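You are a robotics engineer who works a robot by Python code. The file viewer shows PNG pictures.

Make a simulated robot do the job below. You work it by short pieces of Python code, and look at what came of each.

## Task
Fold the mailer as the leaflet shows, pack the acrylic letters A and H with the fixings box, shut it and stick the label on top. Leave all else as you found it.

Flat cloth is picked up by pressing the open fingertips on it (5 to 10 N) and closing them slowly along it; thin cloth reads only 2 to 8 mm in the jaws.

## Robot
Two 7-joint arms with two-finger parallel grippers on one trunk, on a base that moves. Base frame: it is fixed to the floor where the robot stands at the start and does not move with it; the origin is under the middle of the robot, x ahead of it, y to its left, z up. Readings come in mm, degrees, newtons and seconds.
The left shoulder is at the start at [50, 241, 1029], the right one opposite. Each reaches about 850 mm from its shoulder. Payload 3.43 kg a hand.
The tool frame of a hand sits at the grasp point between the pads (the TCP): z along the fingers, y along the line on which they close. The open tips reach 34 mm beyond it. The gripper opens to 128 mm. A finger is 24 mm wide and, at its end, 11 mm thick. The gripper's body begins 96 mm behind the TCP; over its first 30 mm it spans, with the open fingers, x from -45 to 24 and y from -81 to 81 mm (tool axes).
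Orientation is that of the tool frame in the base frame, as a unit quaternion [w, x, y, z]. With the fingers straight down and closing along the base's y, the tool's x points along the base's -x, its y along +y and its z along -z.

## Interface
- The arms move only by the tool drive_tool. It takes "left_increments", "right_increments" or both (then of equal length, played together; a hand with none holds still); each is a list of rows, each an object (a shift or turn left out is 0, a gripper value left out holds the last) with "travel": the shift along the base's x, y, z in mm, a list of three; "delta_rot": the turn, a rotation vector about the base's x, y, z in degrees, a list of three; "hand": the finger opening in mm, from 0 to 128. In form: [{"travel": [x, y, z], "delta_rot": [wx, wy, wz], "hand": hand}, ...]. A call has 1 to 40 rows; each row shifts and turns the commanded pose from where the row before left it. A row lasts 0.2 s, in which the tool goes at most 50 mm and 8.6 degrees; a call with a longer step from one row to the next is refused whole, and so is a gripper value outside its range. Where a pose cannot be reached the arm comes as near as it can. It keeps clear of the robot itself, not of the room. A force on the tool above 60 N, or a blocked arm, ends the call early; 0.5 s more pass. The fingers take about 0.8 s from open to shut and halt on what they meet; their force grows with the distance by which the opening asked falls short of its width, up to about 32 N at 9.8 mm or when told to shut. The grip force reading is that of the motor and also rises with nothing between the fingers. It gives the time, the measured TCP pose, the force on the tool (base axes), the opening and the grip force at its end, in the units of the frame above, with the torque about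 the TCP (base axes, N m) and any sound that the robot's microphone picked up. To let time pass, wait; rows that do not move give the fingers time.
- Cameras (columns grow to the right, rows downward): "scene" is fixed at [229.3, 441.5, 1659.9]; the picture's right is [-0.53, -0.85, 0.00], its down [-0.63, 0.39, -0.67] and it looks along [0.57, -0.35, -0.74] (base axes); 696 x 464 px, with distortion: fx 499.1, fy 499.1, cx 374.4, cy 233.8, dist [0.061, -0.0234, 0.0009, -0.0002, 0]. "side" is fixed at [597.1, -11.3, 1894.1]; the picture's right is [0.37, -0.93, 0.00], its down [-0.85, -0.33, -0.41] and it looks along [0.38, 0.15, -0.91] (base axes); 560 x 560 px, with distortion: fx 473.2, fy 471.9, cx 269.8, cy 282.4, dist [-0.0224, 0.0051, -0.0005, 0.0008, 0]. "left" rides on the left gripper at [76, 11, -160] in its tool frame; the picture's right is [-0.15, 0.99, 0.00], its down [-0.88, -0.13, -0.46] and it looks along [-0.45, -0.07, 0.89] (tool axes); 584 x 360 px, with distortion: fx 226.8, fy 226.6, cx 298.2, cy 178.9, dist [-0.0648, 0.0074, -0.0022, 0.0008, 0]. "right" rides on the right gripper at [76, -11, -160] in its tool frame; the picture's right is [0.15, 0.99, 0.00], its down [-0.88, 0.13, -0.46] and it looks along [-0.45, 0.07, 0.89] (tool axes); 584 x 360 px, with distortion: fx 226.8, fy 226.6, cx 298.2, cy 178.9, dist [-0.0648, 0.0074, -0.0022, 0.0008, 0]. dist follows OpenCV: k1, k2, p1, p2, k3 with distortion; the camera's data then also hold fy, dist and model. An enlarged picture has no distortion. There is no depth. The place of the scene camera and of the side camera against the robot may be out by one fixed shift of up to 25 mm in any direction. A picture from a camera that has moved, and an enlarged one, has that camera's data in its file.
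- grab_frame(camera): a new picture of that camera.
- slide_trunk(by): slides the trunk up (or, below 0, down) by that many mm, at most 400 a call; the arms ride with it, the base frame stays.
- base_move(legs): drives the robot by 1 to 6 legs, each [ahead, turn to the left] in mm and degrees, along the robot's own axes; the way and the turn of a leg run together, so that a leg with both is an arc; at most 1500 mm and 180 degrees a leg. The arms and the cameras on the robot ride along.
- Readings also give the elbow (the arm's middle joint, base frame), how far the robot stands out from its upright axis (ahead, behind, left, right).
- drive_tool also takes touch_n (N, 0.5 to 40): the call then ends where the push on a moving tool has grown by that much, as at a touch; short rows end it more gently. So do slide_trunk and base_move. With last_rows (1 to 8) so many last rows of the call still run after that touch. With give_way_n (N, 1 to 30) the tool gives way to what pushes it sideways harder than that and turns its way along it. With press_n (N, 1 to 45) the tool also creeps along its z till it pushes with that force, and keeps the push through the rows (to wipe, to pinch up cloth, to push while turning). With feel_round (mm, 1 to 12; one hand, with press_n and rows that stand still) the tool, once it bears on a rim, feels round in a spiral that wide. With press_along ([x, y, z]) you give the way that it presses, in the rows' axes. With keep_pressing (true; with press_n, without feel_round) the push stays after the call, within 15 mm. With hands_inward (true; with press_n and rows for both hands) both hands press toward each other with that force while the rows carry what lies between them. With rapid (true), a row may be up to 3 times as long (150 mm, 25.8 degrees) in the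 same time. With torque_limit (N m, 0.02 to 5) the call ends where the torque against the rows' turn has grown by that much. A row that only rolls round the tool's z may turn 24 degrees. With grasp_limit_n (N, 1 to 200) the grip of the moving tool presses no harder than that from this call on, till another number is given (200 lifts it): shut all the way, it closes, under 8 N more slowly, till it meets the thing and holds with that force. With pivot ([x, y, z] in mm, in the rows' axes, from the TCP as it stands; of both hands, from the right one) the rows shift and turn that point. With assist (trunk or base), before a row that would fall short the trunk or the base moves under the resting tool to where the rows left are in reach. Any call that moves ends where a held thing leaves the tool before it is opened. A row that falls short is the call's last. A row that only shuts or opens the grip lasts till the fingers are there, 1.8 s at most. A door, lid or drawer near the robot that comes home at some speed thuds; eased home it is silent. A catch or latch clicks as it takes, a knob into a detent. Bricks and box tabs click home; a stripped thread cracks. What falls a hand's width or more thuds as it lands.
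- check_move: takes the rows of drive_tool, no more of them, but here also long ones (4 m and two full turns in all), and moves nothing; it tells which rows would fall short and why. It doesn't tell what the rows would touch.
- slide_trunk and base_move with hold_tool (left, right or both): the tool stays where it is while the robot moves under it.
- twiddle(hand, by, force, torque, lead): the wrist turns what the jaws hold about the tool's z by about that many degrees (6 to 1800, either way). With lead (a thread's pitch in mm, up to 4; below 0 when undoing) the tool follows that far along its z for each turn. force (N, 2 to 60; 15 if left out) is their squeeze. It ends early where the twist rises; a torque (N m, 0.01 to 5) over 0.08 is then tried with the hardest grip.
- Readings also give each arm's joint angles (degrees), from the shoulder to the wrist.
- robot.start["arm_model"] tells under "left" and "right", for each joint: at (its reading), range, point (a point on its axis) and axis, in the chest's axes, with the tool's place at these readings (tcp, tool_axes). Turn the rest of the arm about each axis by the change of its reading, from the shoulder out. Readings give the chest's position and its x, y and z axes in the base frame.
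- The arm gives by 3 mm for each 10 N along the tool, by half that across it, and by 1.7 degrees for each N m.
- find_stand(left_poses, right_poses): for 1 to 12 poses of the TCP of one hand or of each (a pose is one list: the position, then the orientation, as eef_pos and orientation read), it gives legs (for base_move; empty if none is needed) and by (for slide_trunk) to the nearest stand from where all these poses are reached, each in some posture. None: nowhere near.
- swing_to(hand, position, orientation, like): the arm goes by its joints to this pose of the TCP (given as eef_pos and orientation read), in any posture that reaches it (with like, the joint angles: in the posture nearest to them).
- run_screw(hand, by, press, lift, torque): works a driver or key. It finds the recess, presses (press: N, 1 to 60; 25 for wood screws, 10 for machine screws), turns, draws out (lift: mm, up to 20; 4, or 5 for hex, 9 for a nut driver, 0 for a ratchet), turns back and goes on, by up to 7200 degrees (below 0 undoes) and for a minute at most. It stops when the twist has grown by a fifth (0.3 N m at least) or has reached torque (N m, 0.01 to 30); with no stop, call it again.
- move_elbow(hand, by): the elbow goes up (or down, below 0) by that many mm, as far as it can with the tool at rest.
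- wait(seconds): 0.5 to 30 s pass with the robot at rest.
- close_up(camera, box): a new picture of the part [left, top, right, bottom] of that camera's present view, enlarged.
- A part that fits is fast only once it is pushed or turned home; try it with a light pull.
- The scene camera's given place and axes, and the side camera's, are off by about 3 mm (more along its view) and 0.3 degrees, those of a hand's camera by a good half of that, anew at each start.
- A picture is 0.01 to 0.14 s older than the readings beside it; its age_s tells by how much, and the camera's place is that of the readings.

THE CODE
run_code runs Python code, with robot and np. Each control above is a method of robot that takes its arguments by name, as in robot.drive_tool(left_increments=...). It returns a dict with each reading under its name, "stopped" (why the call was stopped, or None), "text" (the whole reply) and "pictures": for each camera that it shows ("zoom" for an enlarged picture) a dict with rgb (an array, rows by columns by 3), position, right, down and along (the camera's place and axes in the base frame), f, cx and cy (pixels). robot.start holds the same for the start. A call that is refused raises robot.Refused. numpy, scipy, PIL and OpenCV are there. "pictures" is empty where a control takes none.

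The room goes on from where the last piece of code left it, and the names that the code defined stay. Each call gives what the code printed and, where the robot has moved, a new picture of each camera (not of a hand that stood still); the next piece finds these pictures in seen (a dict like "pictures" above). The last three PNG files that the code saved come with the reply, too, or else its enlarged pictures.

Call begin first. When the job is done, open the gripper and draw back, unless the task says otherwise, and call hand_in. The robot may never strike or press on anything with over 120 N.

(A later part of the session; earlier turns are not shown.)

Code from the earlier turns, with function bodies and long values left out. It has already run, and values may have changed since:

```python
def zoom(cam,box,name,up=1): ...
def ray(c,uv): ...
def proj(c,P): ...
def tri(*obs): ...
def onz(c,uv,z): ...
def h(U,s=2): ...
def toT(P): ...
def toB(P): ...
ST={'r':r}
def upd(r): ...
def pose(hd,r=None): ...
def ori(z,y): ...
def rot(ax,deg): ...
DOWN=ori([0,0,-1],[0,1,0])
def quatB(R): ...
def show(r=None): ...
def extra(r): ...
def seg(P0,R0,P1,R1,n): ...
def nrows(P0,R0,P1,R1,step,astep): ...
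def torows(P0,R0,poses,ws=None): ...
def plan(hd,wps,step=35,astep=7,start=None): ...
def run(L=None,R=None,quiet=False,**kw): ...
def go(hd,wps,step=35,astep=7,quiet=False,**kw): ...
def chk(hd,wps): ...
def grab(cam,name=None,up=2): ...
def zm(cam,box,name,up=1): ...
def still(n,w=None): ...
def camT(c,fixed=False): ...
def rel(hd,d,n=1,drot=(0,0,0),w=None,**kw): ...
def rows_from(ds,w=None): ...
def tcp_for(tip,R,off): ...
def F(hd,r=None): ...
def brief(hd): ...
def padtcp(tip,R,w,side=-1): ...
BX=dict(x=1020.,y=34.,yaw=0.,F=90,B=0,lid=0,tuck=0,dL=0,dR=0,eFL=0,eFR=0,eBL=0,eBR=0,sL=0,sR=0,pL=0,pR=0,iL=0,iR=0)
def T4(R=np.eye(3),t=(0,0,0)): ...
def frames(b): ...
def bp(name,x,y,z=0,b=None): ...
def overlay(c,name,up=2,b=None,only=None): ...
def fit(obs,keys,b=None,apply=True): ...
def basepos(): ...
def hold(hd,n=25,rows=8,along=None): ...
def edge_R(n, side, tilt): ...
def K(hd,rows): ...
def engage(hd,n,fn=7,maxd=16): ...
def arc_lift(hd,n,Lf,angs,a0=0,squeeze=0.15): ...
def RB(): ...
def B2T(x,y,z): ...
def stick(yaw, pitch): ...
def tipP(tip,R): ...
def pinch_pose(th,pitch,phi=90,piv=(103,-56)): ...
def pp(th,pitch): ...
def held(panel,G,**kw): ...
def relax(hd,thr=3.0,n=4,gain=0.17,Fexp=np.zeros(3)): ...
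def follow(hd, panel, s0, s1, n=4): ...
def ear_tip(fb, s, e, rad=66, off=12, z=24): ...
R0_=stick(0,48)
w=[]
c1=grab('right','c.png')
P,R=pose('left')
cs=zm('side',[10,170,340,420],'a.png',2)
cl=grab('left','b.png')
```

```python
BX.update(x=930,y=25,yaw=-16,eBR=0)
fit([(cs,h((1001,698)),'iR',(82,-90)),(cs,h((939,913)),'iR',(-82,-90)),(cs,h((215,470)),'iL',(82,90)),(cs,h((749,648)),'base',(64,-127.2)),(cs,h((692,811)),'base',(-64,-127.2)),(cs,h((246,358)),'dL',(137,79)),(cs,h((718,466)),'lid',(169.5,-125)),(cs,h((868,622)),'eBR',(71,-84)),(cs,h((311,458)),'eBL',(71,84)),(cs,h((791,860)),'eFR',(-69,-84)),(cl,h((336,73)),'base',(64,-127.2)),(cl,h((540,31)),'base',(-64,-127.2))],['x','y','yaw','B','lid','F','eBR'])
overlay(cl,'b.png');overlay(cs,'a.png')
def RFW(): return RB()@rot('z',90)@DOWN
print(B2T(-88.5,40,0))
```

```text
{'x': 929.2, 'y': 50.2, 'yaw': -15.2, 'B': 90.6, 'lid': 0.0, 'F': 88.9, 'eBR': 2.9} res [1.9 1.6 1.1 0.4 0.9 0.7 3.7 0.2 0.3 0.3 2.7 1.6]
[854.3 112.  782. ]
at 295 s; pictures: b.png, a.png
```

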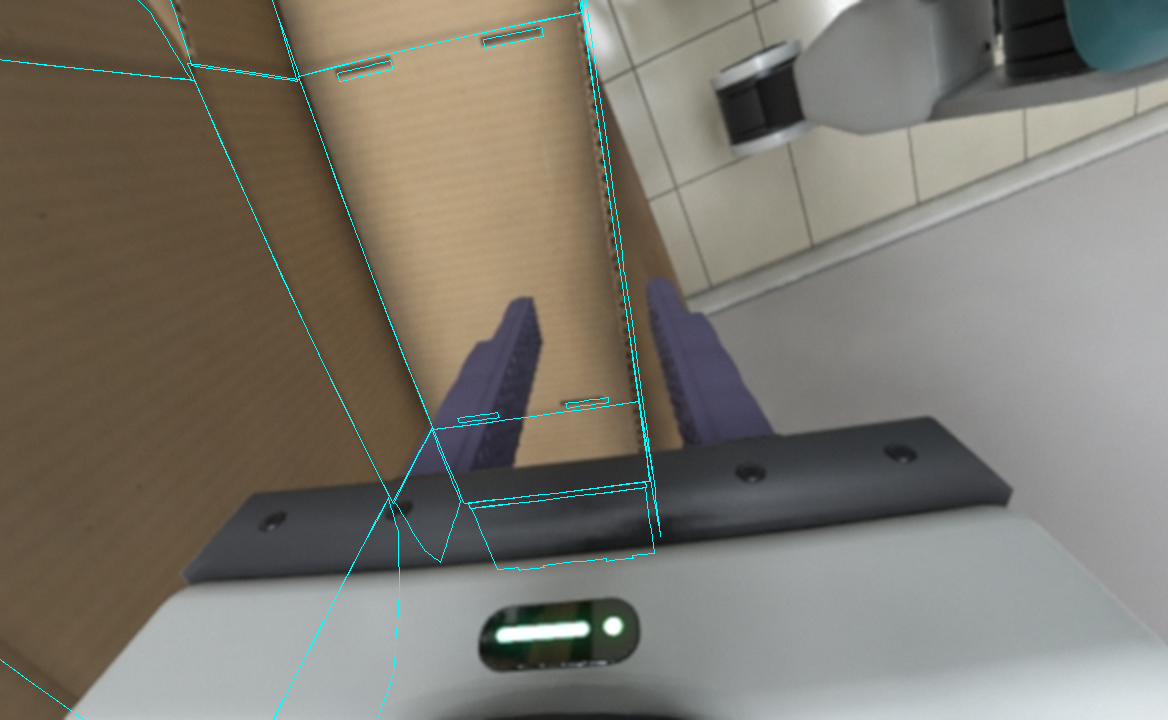

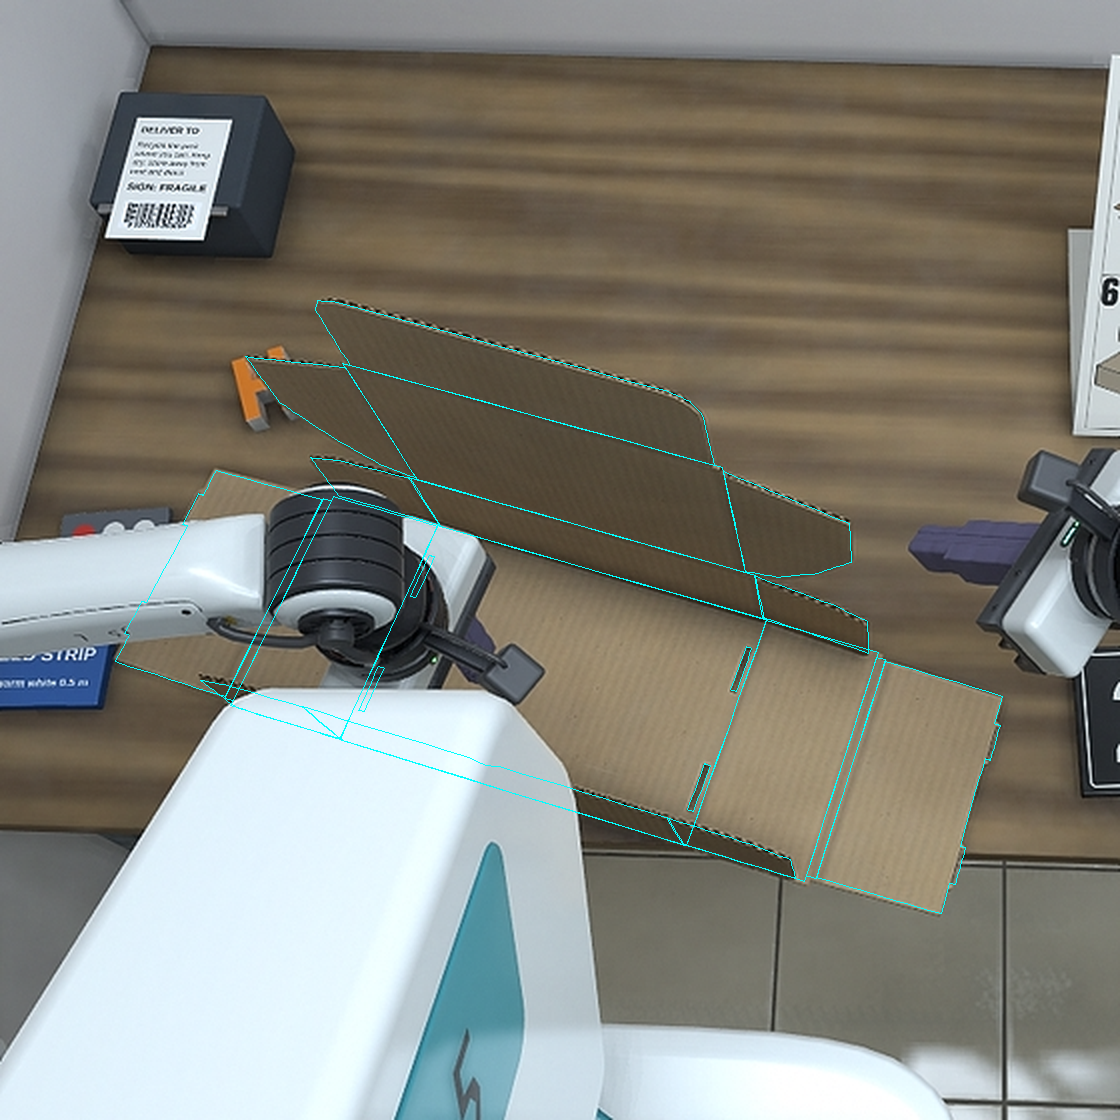

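```python
R=RFW();P=B2T(-88.5,0,34+4)
go('left',[(P+[0,0,115],R,30),(P+[0,0,60],R,30)],step=15,quiet=True)
go('left',[(P,R,30)],step=6,touch_n=4,quiet=True);brief('left')
run(L=still(6,0),grasp_limit_n=200,quiet=True);brief('left')
s0={k:BX[k] for k in('x','y','yaw')}
for s1 in [dict(x=930,y=18,yaw=-15.2),dict(x=950,y=15,yaw=-8),dict(x=968,y=15,yaw=0)]:
    follow('left','base',s0,s1,n=6);s0=s1
BX.update(s0)
show()
cs=zm('side',[10,170,340,420],'a.png',2);overlay(cs,'a.png')
cl=grab('left');overlay(cl,'b.png')
```

```text
left [843.7  74.4 817.6] F [-0.6 -0.7  0.2] T [0.02, 0.03, 0.03] w 29.7 
left [843.7  74.3 817.5] F [-0.4 -1.1  0.9] T [-0.01, -0.05, -0.11] w 3.1 
{'x': 930, 'y': 18, 'yaw': -15.2} left [843.4  42.5 819.2] F [ 1.  -0.4  0. ] T [0.01, -0.04, 0.06] w 3.1 
{'x': 950, 'y': 15, 'yaw': -8} left [862.5  28.  818.7] F [-0.4 -0.4 -0.4] T [0.02, -0.01, -0.01] w 3.1 
{'x': 968, 'y': 15, 'yaw': 0} left [879.6  16.3 818.2] F [-0.3 -0.9  0.3] T [0.02, -0.02, -0.02] w 3.1 
t 307.1 stopped: None
  left P [879.6  16.3 818.2] z [-0.  0. -1.] y [-1.   -0.01  0.  ] F [-0.3 -0.9  0.3] w 3.1 gf 32.4 elb [ 826.  307. 1107.] q [  80   29  -99  110 -102   80   -7]
  right P [ 959.5 -232.9  970.6] z [ 0.35  0.57 -0.75] y [ 0.85 -0.53 -0.  ] F [-0.5 -0.  -0.2] w 0.0 gf 24.3 elb [ 670. -589. 1150.] q [ 85  69 -87 120 -86  48 -10]
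  >> left joints allow a turn about the tool's z of: [160.0, -180.0]
at 307 s; pictures: scene, left, side, a.png, b.png
```

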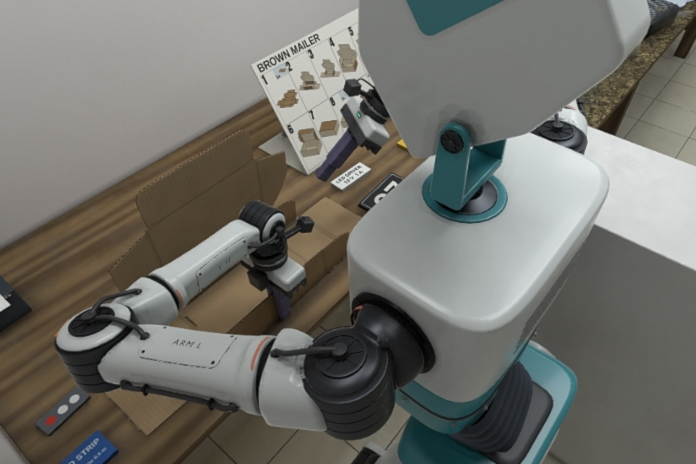

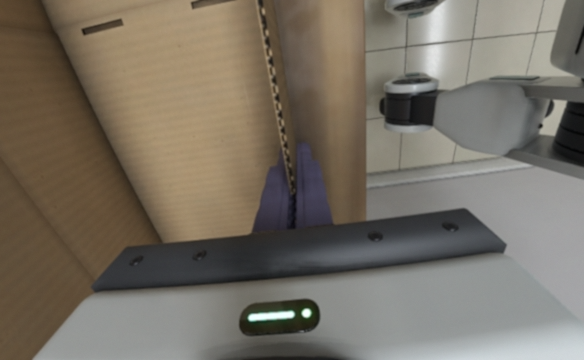

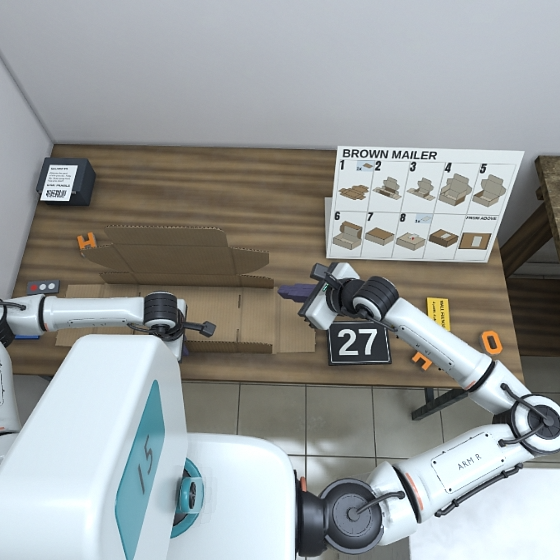

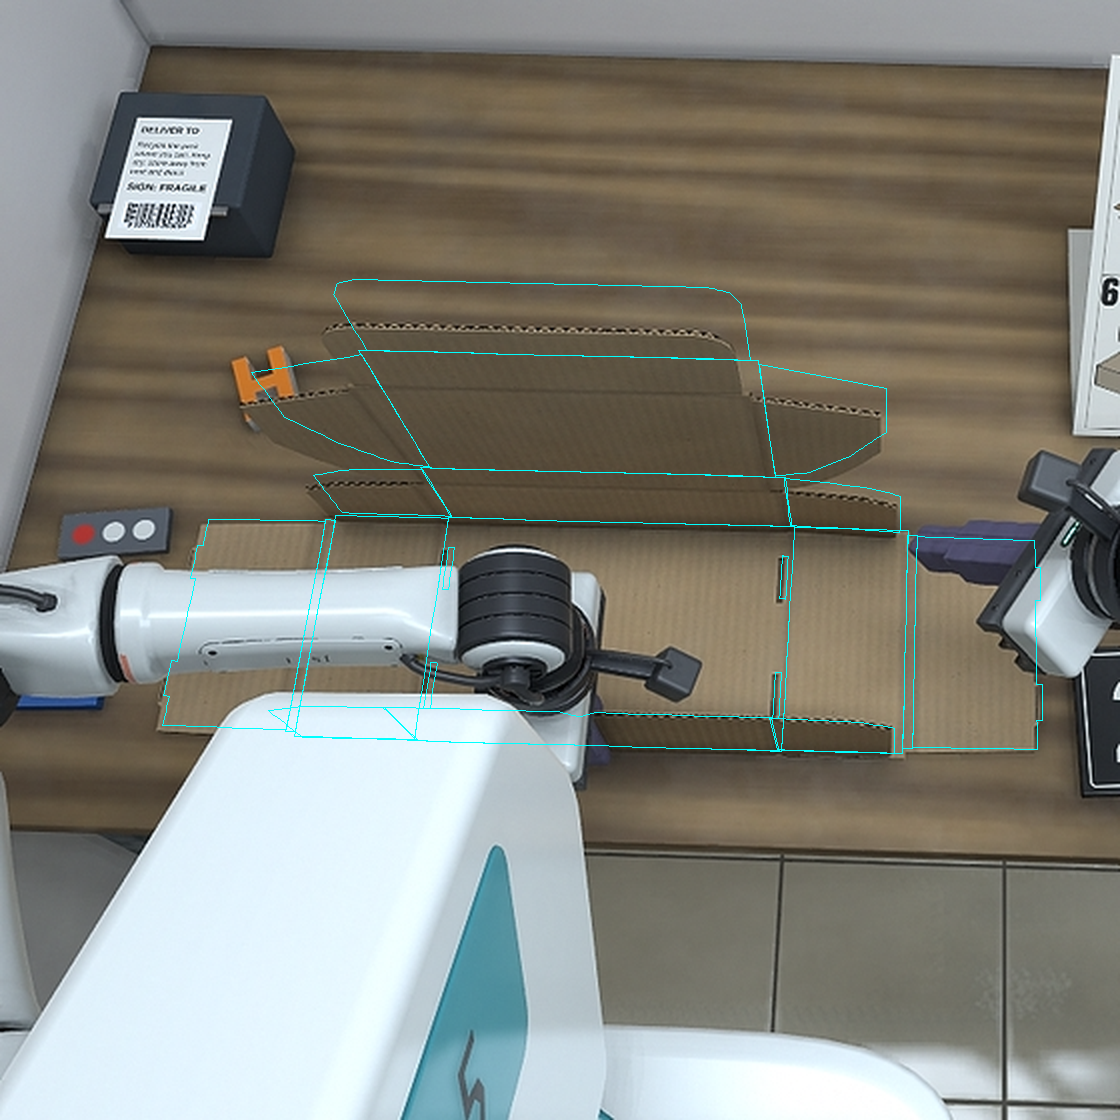

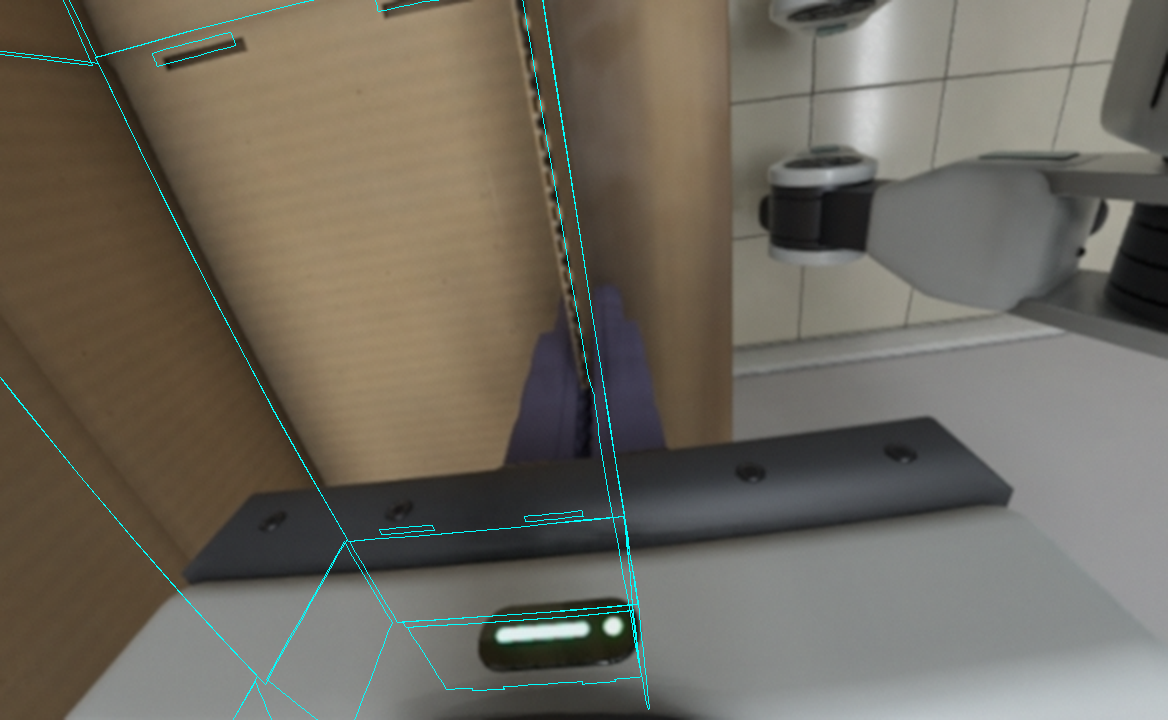

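```python
fit([(cs,h((1034,542)),'iR',(82,-90)),(cs,h((1035,750)),'iR',(-82,-90)),(cs,h((202,524)),'iL',(82,90)),(cs,h((158,731)),'iL',(-82,90)),(cs,h((782,558)),'base',(64,-127.2)),(cs,h((241,406)),'dL',(137,79)),(cs,h((750,394)),'lid',(169.5,-125)),(cs,h((896,505)),'eBR',(71,-84)),(cs,h((306,489)),'eBL',(71,84)),(cs,h((891,727)),'eFR',(-69,-84)),(cl,h((165,64)),'base',(64,-127.2))],['x','y','yaw','B','lid','F'])
upd(robot.wait(seconds=10))
cs=zm('side',[10,170,340,420],'a.png',2);overlay(cs,'a.png')
```

```text
{'x': 965.2, 'y': 17.7, 'yaw': 0.4, 'B': 95.6, 'lid': -0.2, 'F': 90.6} res [2.5 0.5 1.2 0.5 0.7 0.9 1.9 0.6 0.7 0.5 1.6]
at 317 s; pictures: scene, side, a.png
```

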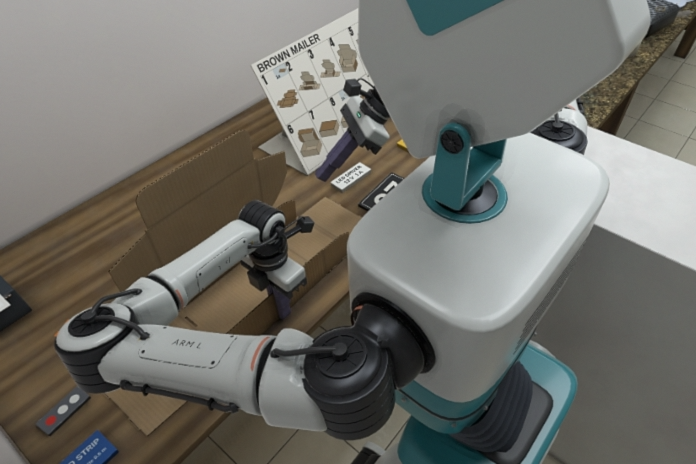

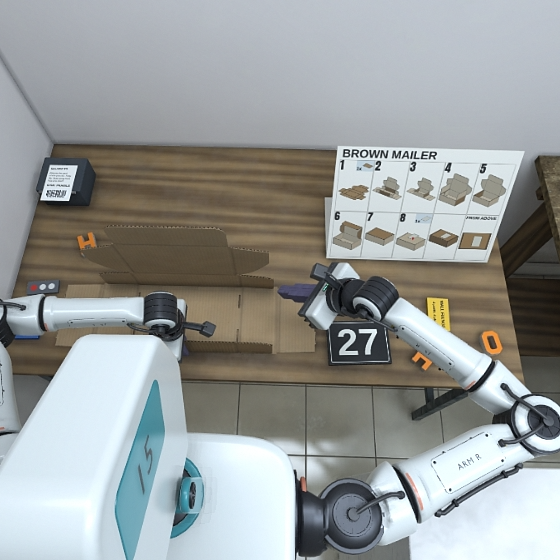

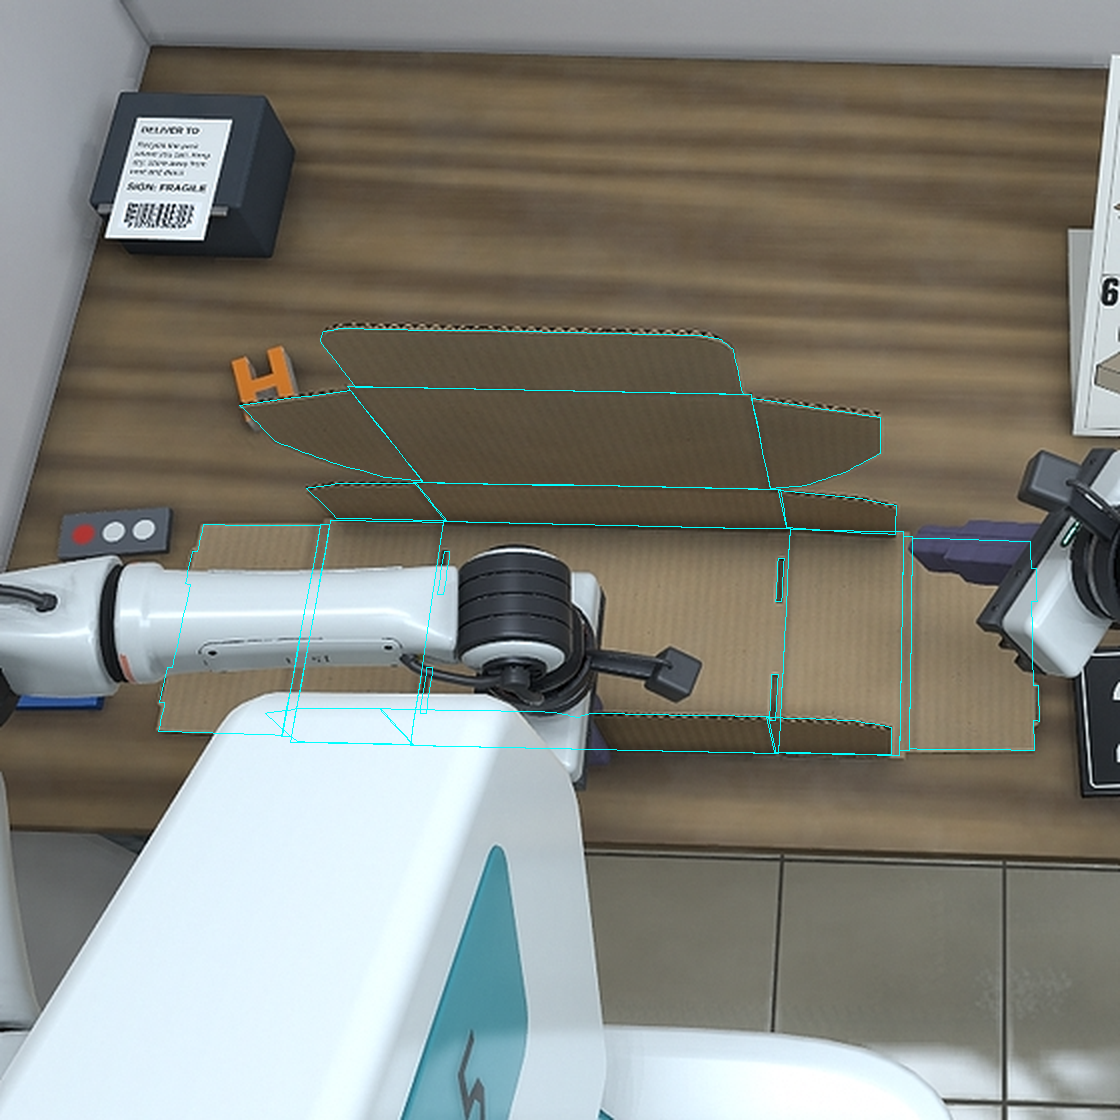

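```python
def ear_pinch(name,rad=48,hz=32,pitch=48,**st):
    # tool pose with the fingers lying in the ear's plane, tip at radius rad and height hz
    s=1 if name[2]=='L' else -1;fb=1 if name[1]=='B' else -1
    M=frames(dict(BX,**st))[name];up=fb*M[:3,0];out=s*M[:3,1]
    p=np.radians(pitch);d=-out*np.cos(p)-up*np.sin(p);x=-out*np.sin(p)+up*np.cos(p)
    R=np.stack([x,np.cross(d,x),d],1);return tipP(M[:3,3]+rad*out+hz*up,R),R
P,R=ear_pinch('eBR')
go('right',[(P-85*R[:,2]+[0,-10,10],R,36)],step=20,quiet=True)
go('right',[(P-55*R[:,2],R)],step=20,quiet=True)
c1=zm('right',[200,60,400,220],'a.png',1.5);overlay(c1,'a.png',1.5)
go('right',[(P,R)],step=6,touch_n=2.5)
c1=zm('right',[200,60,400,220],'b.png',1.5);overlay(c1,'b.png',1.5)
```

```text
t 322.9 stopped: None
  left P [879.6  16.4 818.2] z [-0.  0. -1.] y [-1.   -0.01  0.  ] F [-0.3  0.6 -0.7] w 3.1 gf 31.9 elb [ 826.  307. 1107.] q [  80   29  -99  110 -102   80   -7]
  right P [1045.  -182.3  837. ] z [ 0.1   0.67 -0.74] y [ 0.99 -0.05  0.1 ] F [ 0.7 -0.1  0.5] w 36.2 gf 0.2 elb [ 775. -496. 1072.] q [ 69  41 -84  78 -66  52 -69]
  >> right joints allow a turn about the tool's z of: [280.0, -100.0]
at 323 s; pictures: scene, right, side, a.png, b.png
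```

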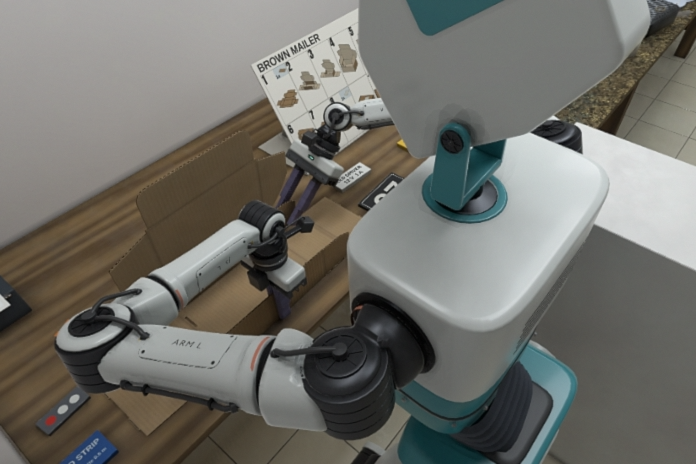

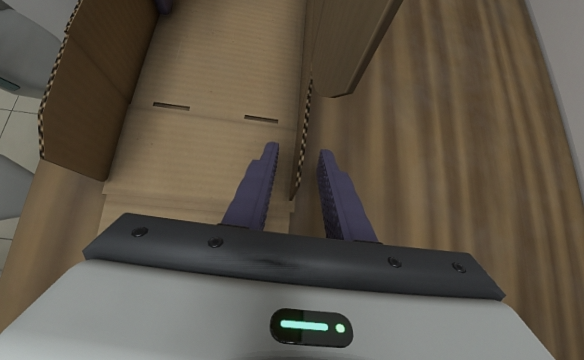

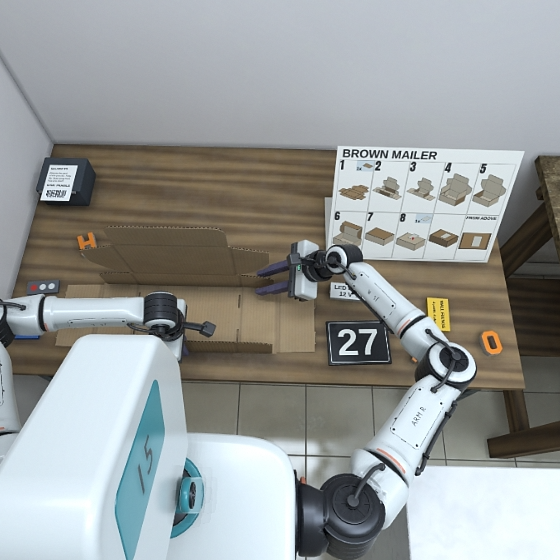

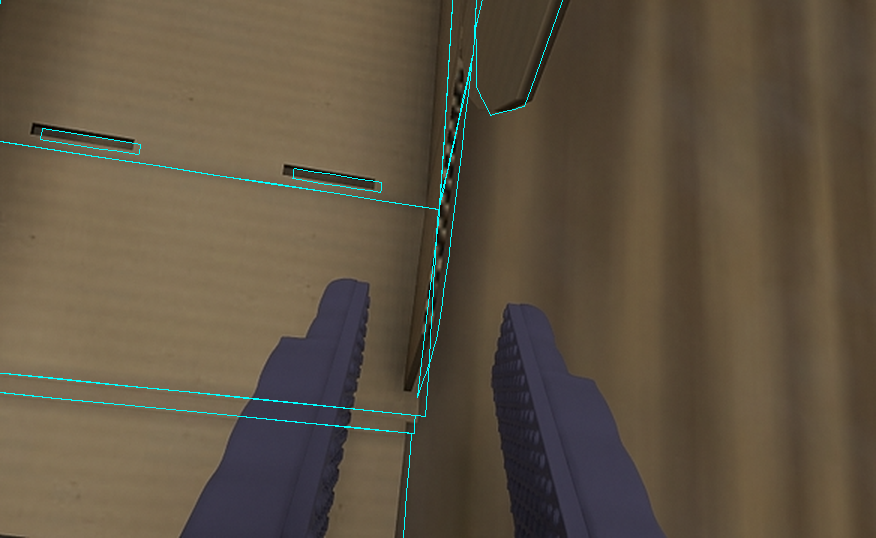

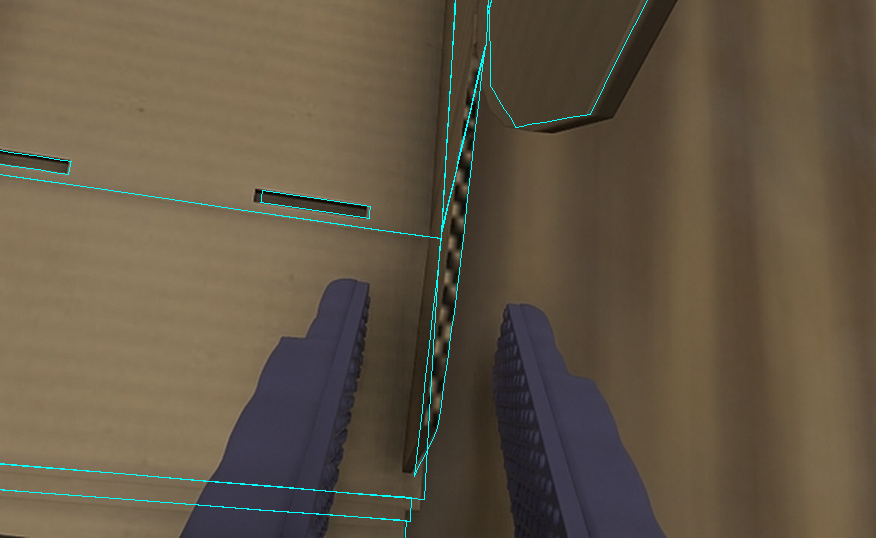

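```python
run(R=still(6,0),grasp_limit_n=12,quiet=True);brief('right')
s0=dict(B=BX['B'],eBR=BX['eBR'])
for s1 in [dict(B=87,eBR=3),dict(B=87,eBR=15),dict(B=87,eBR=30),dict(B=87,eBR=45),dict(B=87,eBR=60)]:
    follow('right','eBR',s0,s1);relax('right',2.5);s0=s1
    if np.linalg.norm(F('right'))>6 or ST['r']['stopped']: break
show()
cs=zm('side',[150,200,340,390],'a.png',2);overlay(cs,'a.png',b=dict(BX,**s0))
c1=grab('right');overlay(c1,'b.png',b=dict(BX,**s0))
```

```text
right [1045.4 -180.8  836.6] F [-1.3  0.2  0.1] T [-0.01, 0.08, 0.15] w 2.4 
{'B': 87, 'eBR': 3} right [1051.2 -180.6  836.9] F [-1.4 -0.1 -0.2] T [-0.05, 0.04, 0.12] w 2.4 
right [1051.2 -180.6  836.9] F [-1.4 -0.1 -0.2] T [-0.05, 0.04, 0.12] w 2.4 
{'B': 87, 'eBR': 15} right [1037.9 -179.2  838.6] F [-1.9 -0.   0.8] T [0.12, 0.02, 0.14] w 2.4 
right [1037.9 -179.2  838.6] F [-1.9 -0.   0.8] T [0.12, 0.02, 0.14] w 2.4 
{'B': 87, 'eBR': 30} right [1020.8 -170.9  839.3] F [-0.4 -1.   3.7] T [0.01, -0.08, 0.06] w 2.4 
right [1020.6 -170.9  839.3] F [-0.2  0.1  0.3] T [0.01, -0.07, 0.06] w 2.4 
{'B': 87, 'eBR': 45} right [1008.1 -159.5  840.9] F [-1.1 -1.6 -1.1] T [-0.07, 0.05, 0.06] w 2.4 
right [1008.1 -159.5  840.9] F [-1.1 -1.6 -1.1] T [-0.07, 0.05, 0.06] w 2.4 
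{'B': 87, 'eBR': 60} right [ 996.4 -145.6  839.9] F [ 0.3 -1.8 -1.7] T [-0.06, 0.0, 0.0] w 2.4 
right [ 996.4 -145.6  839.9] F [-0.2 -0.9  0.2] T [-0.07, 0.01, -0.03] w 2.4 
t 337.7 stopped: None
  left P [879.6  16.6 818.3] z [ 0.  0. -1.] y [-1.   -0.01  0.  ] F [-0.6  1.4  0.7] w 3.1 gf 32.3 elb [ 826.  307. 1108.] q [  80   29  -99  110 -103   80   -6]
  right P [ 996.4 -145.6  839.9] z [ 0.54  0.34 -0.77] y [ 0.5  -0.86 -0.03] F [-0.2 -0.9  0.2] w 2.4 gf 11.7 elb [ 768. -502. 1084.] q [  72   43  -96  115 -142   53   58]
  >> right joints allow a turn about the tool's z of: [170.0, -280.0]
at 338 s; pictures: scene, right, side, a.png, b.png
```

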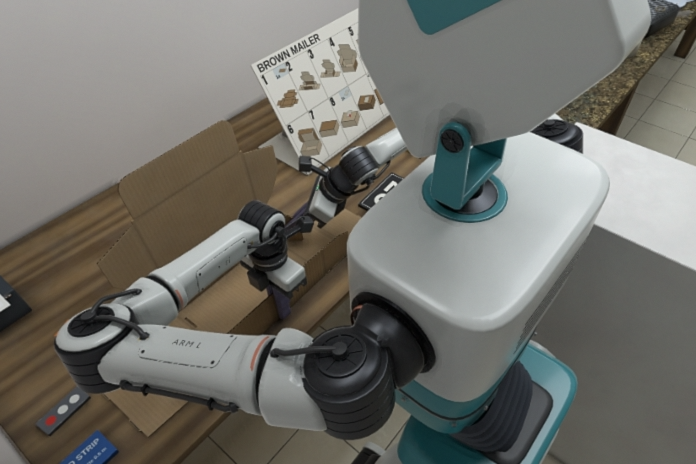

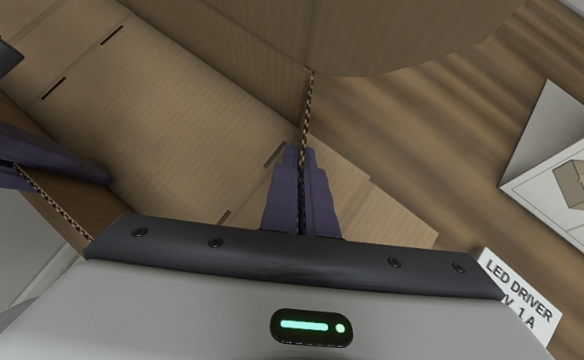

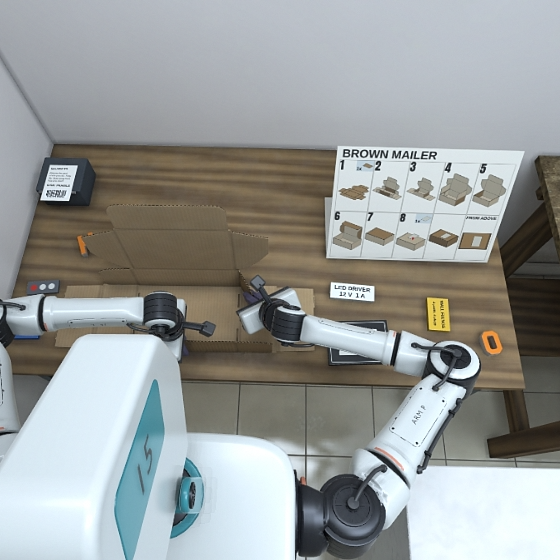

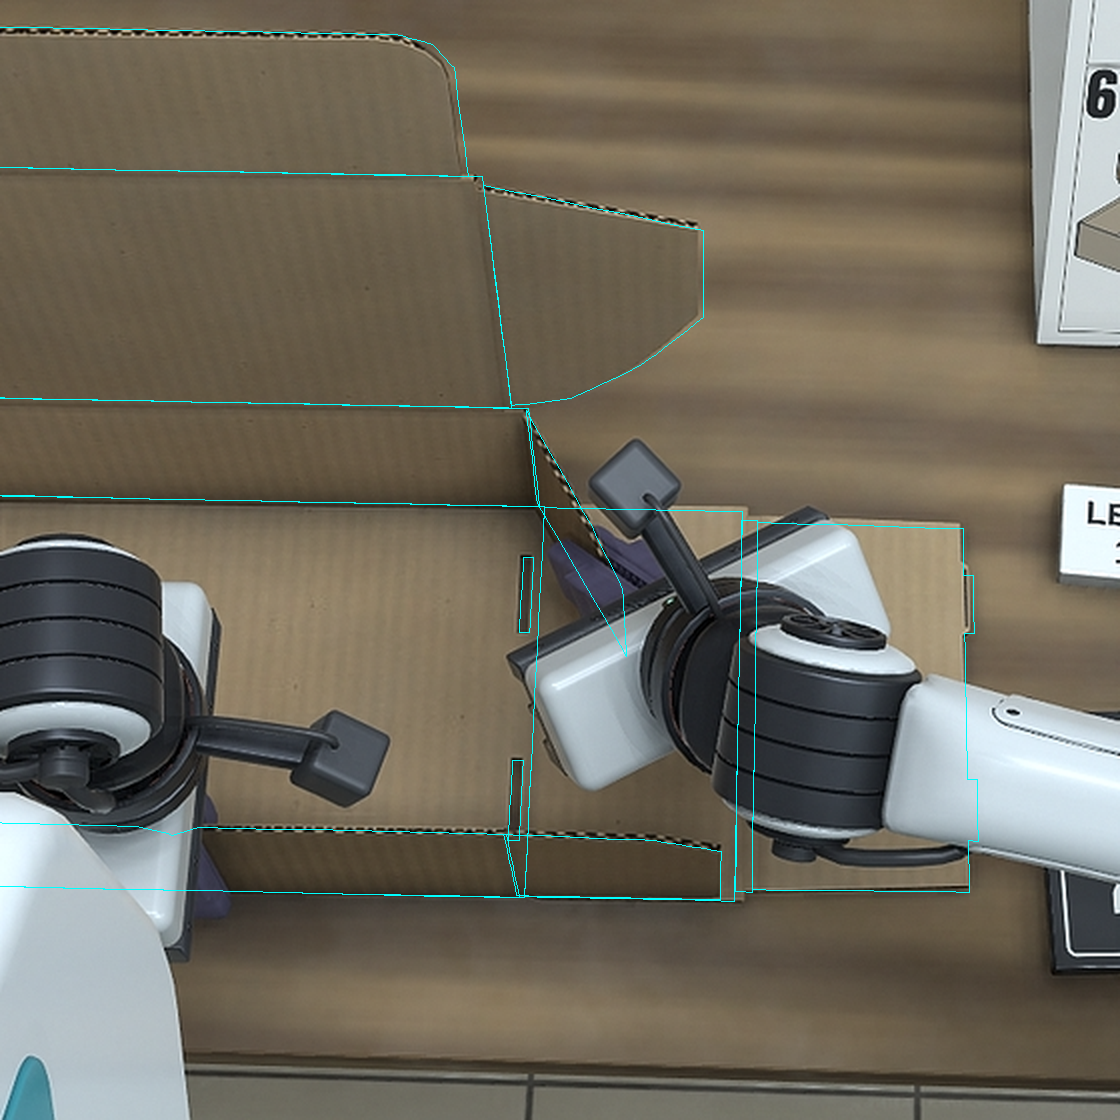

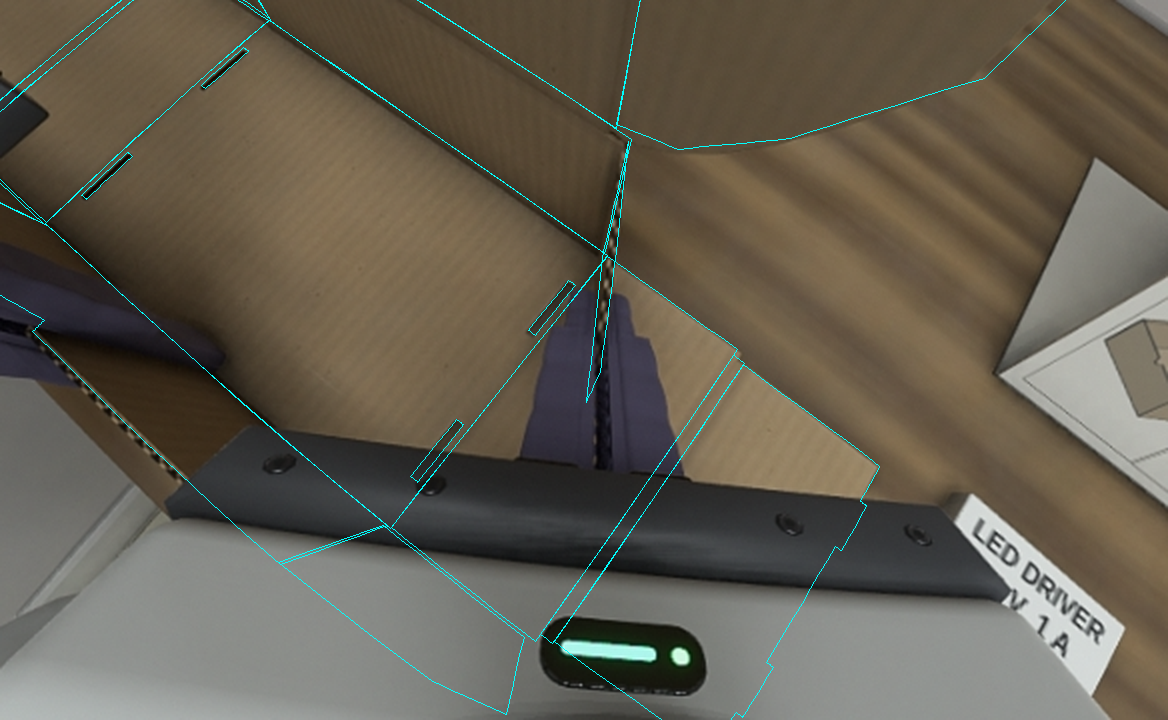

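```python
def guarded(hd,wps,lim=4.5,step=6,astep=4,verbose=True):
    for i,wp in enumerate(wps):
        rows=plan(hd,[wp],step,astep)
        run(**K(hd,rows+still(2)),quiet=True)
        if verbose: print(i,end=' ');brief(hd)
        if np.linalg.norm(F(hd))>lim or ST['r']['stopped']: print('HALT at',i);return False
    return True
run(R=still(4,50),grasp_limit_n=200,quiet=True)
P,R=pose('right');go('right',[(P-80*R[:,2],R)],step=12,quiet=True)
R=stick(15,48);P=tipP(ear_tip(1,-1,18,62,13,17),R)
go('right',[(P-75*R[:,2],R,0)],step=15,quiet=True);run(R=still(3),quiet=True)
BX.update(B=90,eBR=33)
cs=zm('side',[150,200,340,390],'a.png',2);overlay(cs,'a.png')
go('right',[(P,R)],step=8,touch_n=3,quiet=True);brief('right')
w=[]
for e in [30,42,54,66,78,90,100,107,113]:
    R=stick(np.clip(15+(e-18)*0.35,0,40),48);w.append((tipP(ear_tip(1,-1,e,62,12,17),R),R))
ok=guarded('right',w)
cs=zm('side',[150,200,340,390],'b.png',2);overlay(cs,'b.png',b=dict(BX,eBR=113))
```

```text
right [1043.1 -198.4  827.1] F [ 0.6 -0.7  0.3] T [-0.0, -0.01, 0.01] w 0.0 
0 right [1024.4 -191.4  824.9] F [ 1.1 -0.8  0.7] T [-0.0, 0.02, -0.02] w 0.0 
1 right [1013.  -186.2  822.3] F [0.6 0.2 0.1] T [-0.01, 0.01, 0.02] w 0.0 
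2 right [1001.2 -180.1  825. ] F [ 1.2 -0.6 -0.2] T [-0.06, 0.0, -0.02] w 0.0 
3 right [ 989.8 -168.7  825.4] F [ 1.4 -0.8  0. ] T [-0.0, -0.06, -0.07] w 0.0 
4 right [ 981.6 -152.7  823.9] F [ 1.4 -0.8 -0.2] T [-0.03, 0.0, -0.07] w 0.0 
5 right [ 975.6 -142.2  824.7] F [ 0.3 -0.4  0. ] T [-0.01, 0.03, -0.02] w 0.0 
6 right [ 979.3 -131.9  823.1] F [ 0.2 -0.6 -0.5] T [-0.03, -0.02, 0.01] w 0.0 
7 right [ 974.6 -123.7  824.6] F [ 0.1 -1.6  1.4] T [-0.02, -0.02, 0.02] w 0.0 
8 right [ 977.4 -116.5  823.8] F [ 0.1 -1.2 -1.4] T [-0.05, 0.03, 0.03] w 0.0
at 357 s; pictures: scene, right, side, a.png, b.png
```

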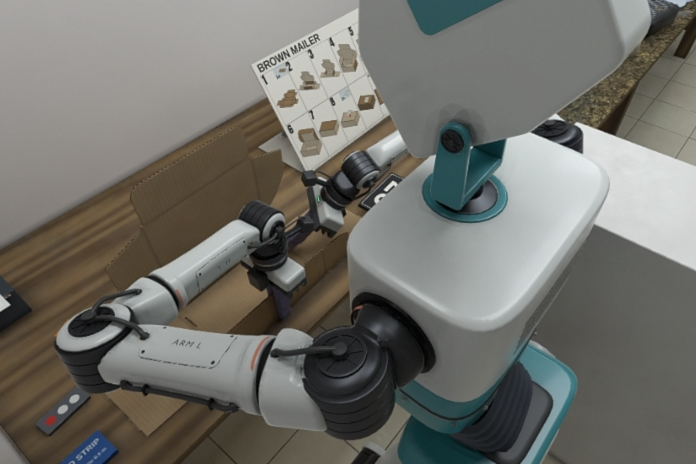

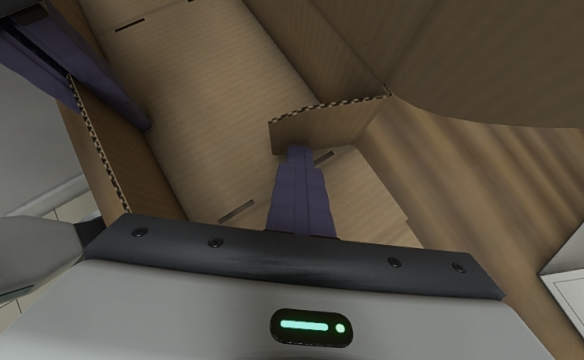

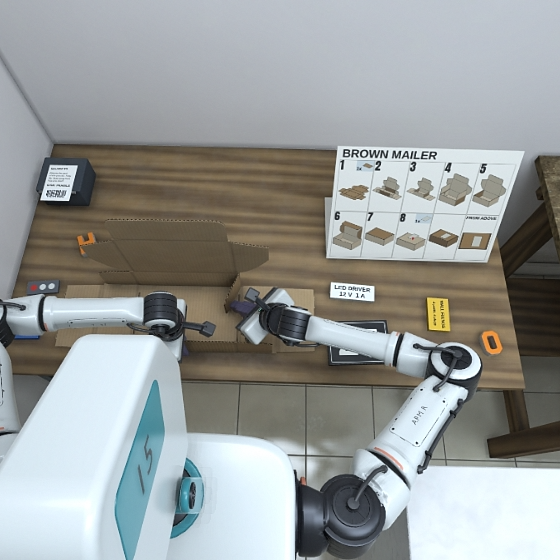

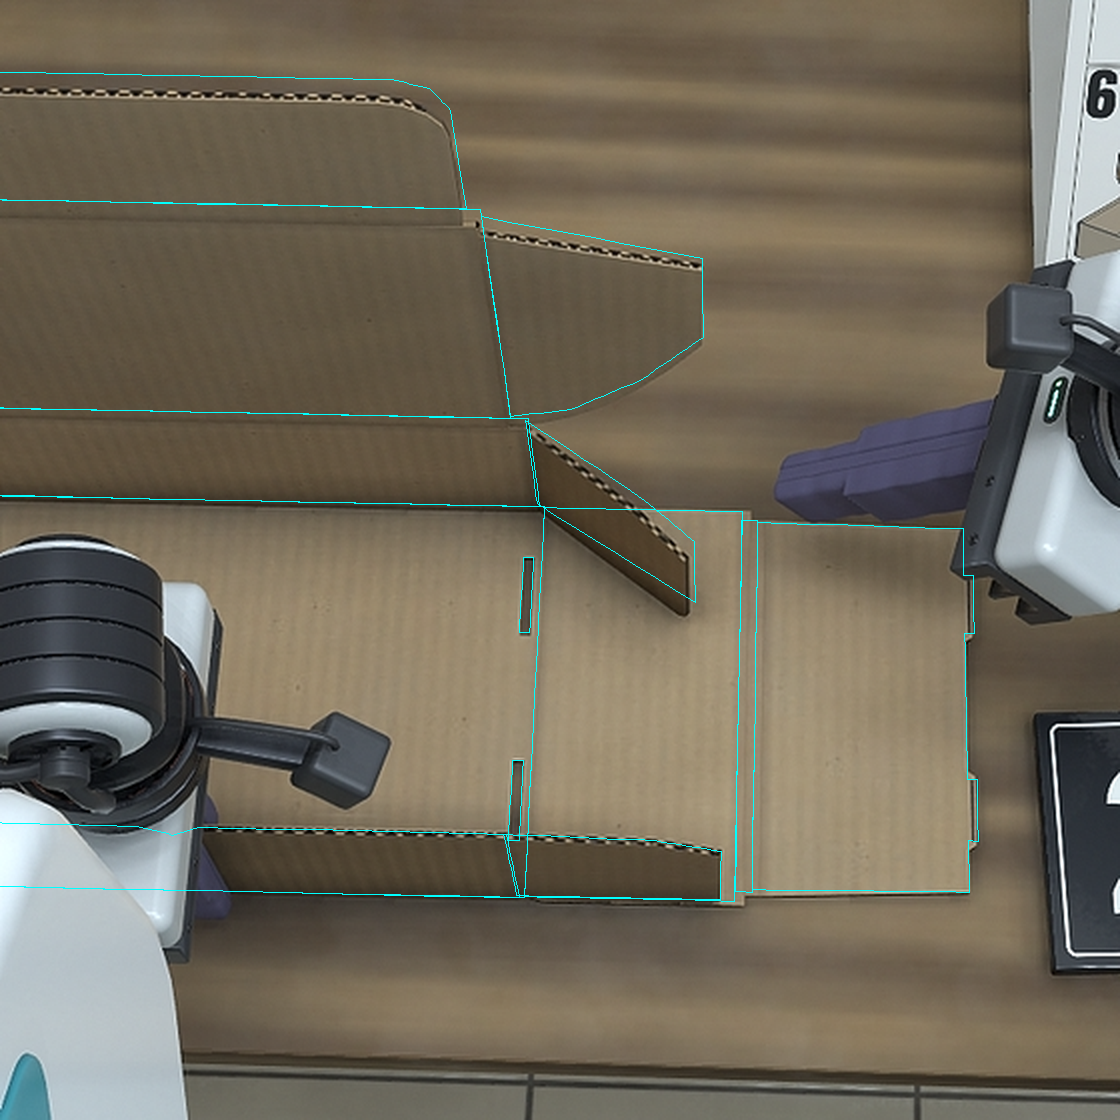

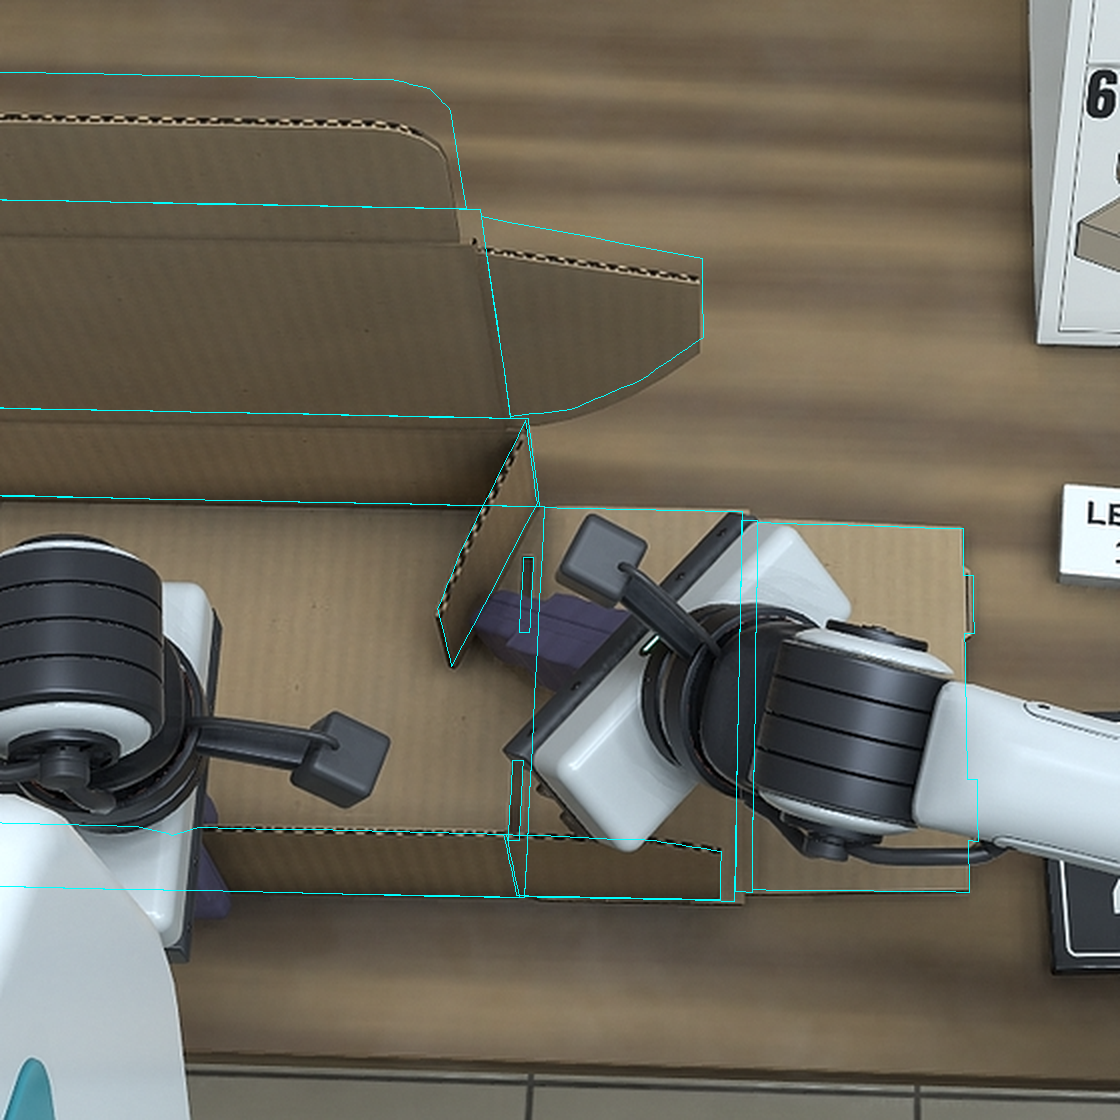

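```python
R=stick(40,48)
go('right',[(tipP(ear_tip(1,-1,e,62,12,17),R),R) for e in (100,88,76)],step=8,quiet=True)
go('right',[(tipP(B2T(10,-200,70),R),R),(tipP(B2T(-20,-245,110),R),R)],step=15,quiet=True)
R=stick(25,55)
go('right',[(tipP(B2T(-112,-240,100),R),R),(tipP(ear_tip(-1,-1,0,62,26,17),R),R)],step=15)
BX.update(eBR=89,B=93)
cs=zm('side',[150,200,340,390],'a.png',2);overlay(cs,'a.png')
c1=grab('right');overlay(c1,'b.png')
```

```text
t 365.1 stopped: None
  left P [878.1  17.1 817.8] z [-0.  0. -1.] y [-1.   -0.01  0.  ] F [-0.2  0.4  1.7] w 3.1 gf 31.9 elb [ 825.  306. 1109.] q [  81   29  -99  110 -102   81   -6]
  right P [ 845.2 -196.   826.2] z [ 0.23  0.52 -0.82] y [ 0.91 -0.41 -0.  ] F [-0.1 -1.1 -0.2] w 0.0 gf 23.1 elb [ 679. -580. 1117.] q [  77   66 -108  132 -120   38    9]
  >> right joints allow a turn about the tool's z of: [170.0, -210.0]
at 365 s; pictures: scene, right, side, a.png, b.png
```

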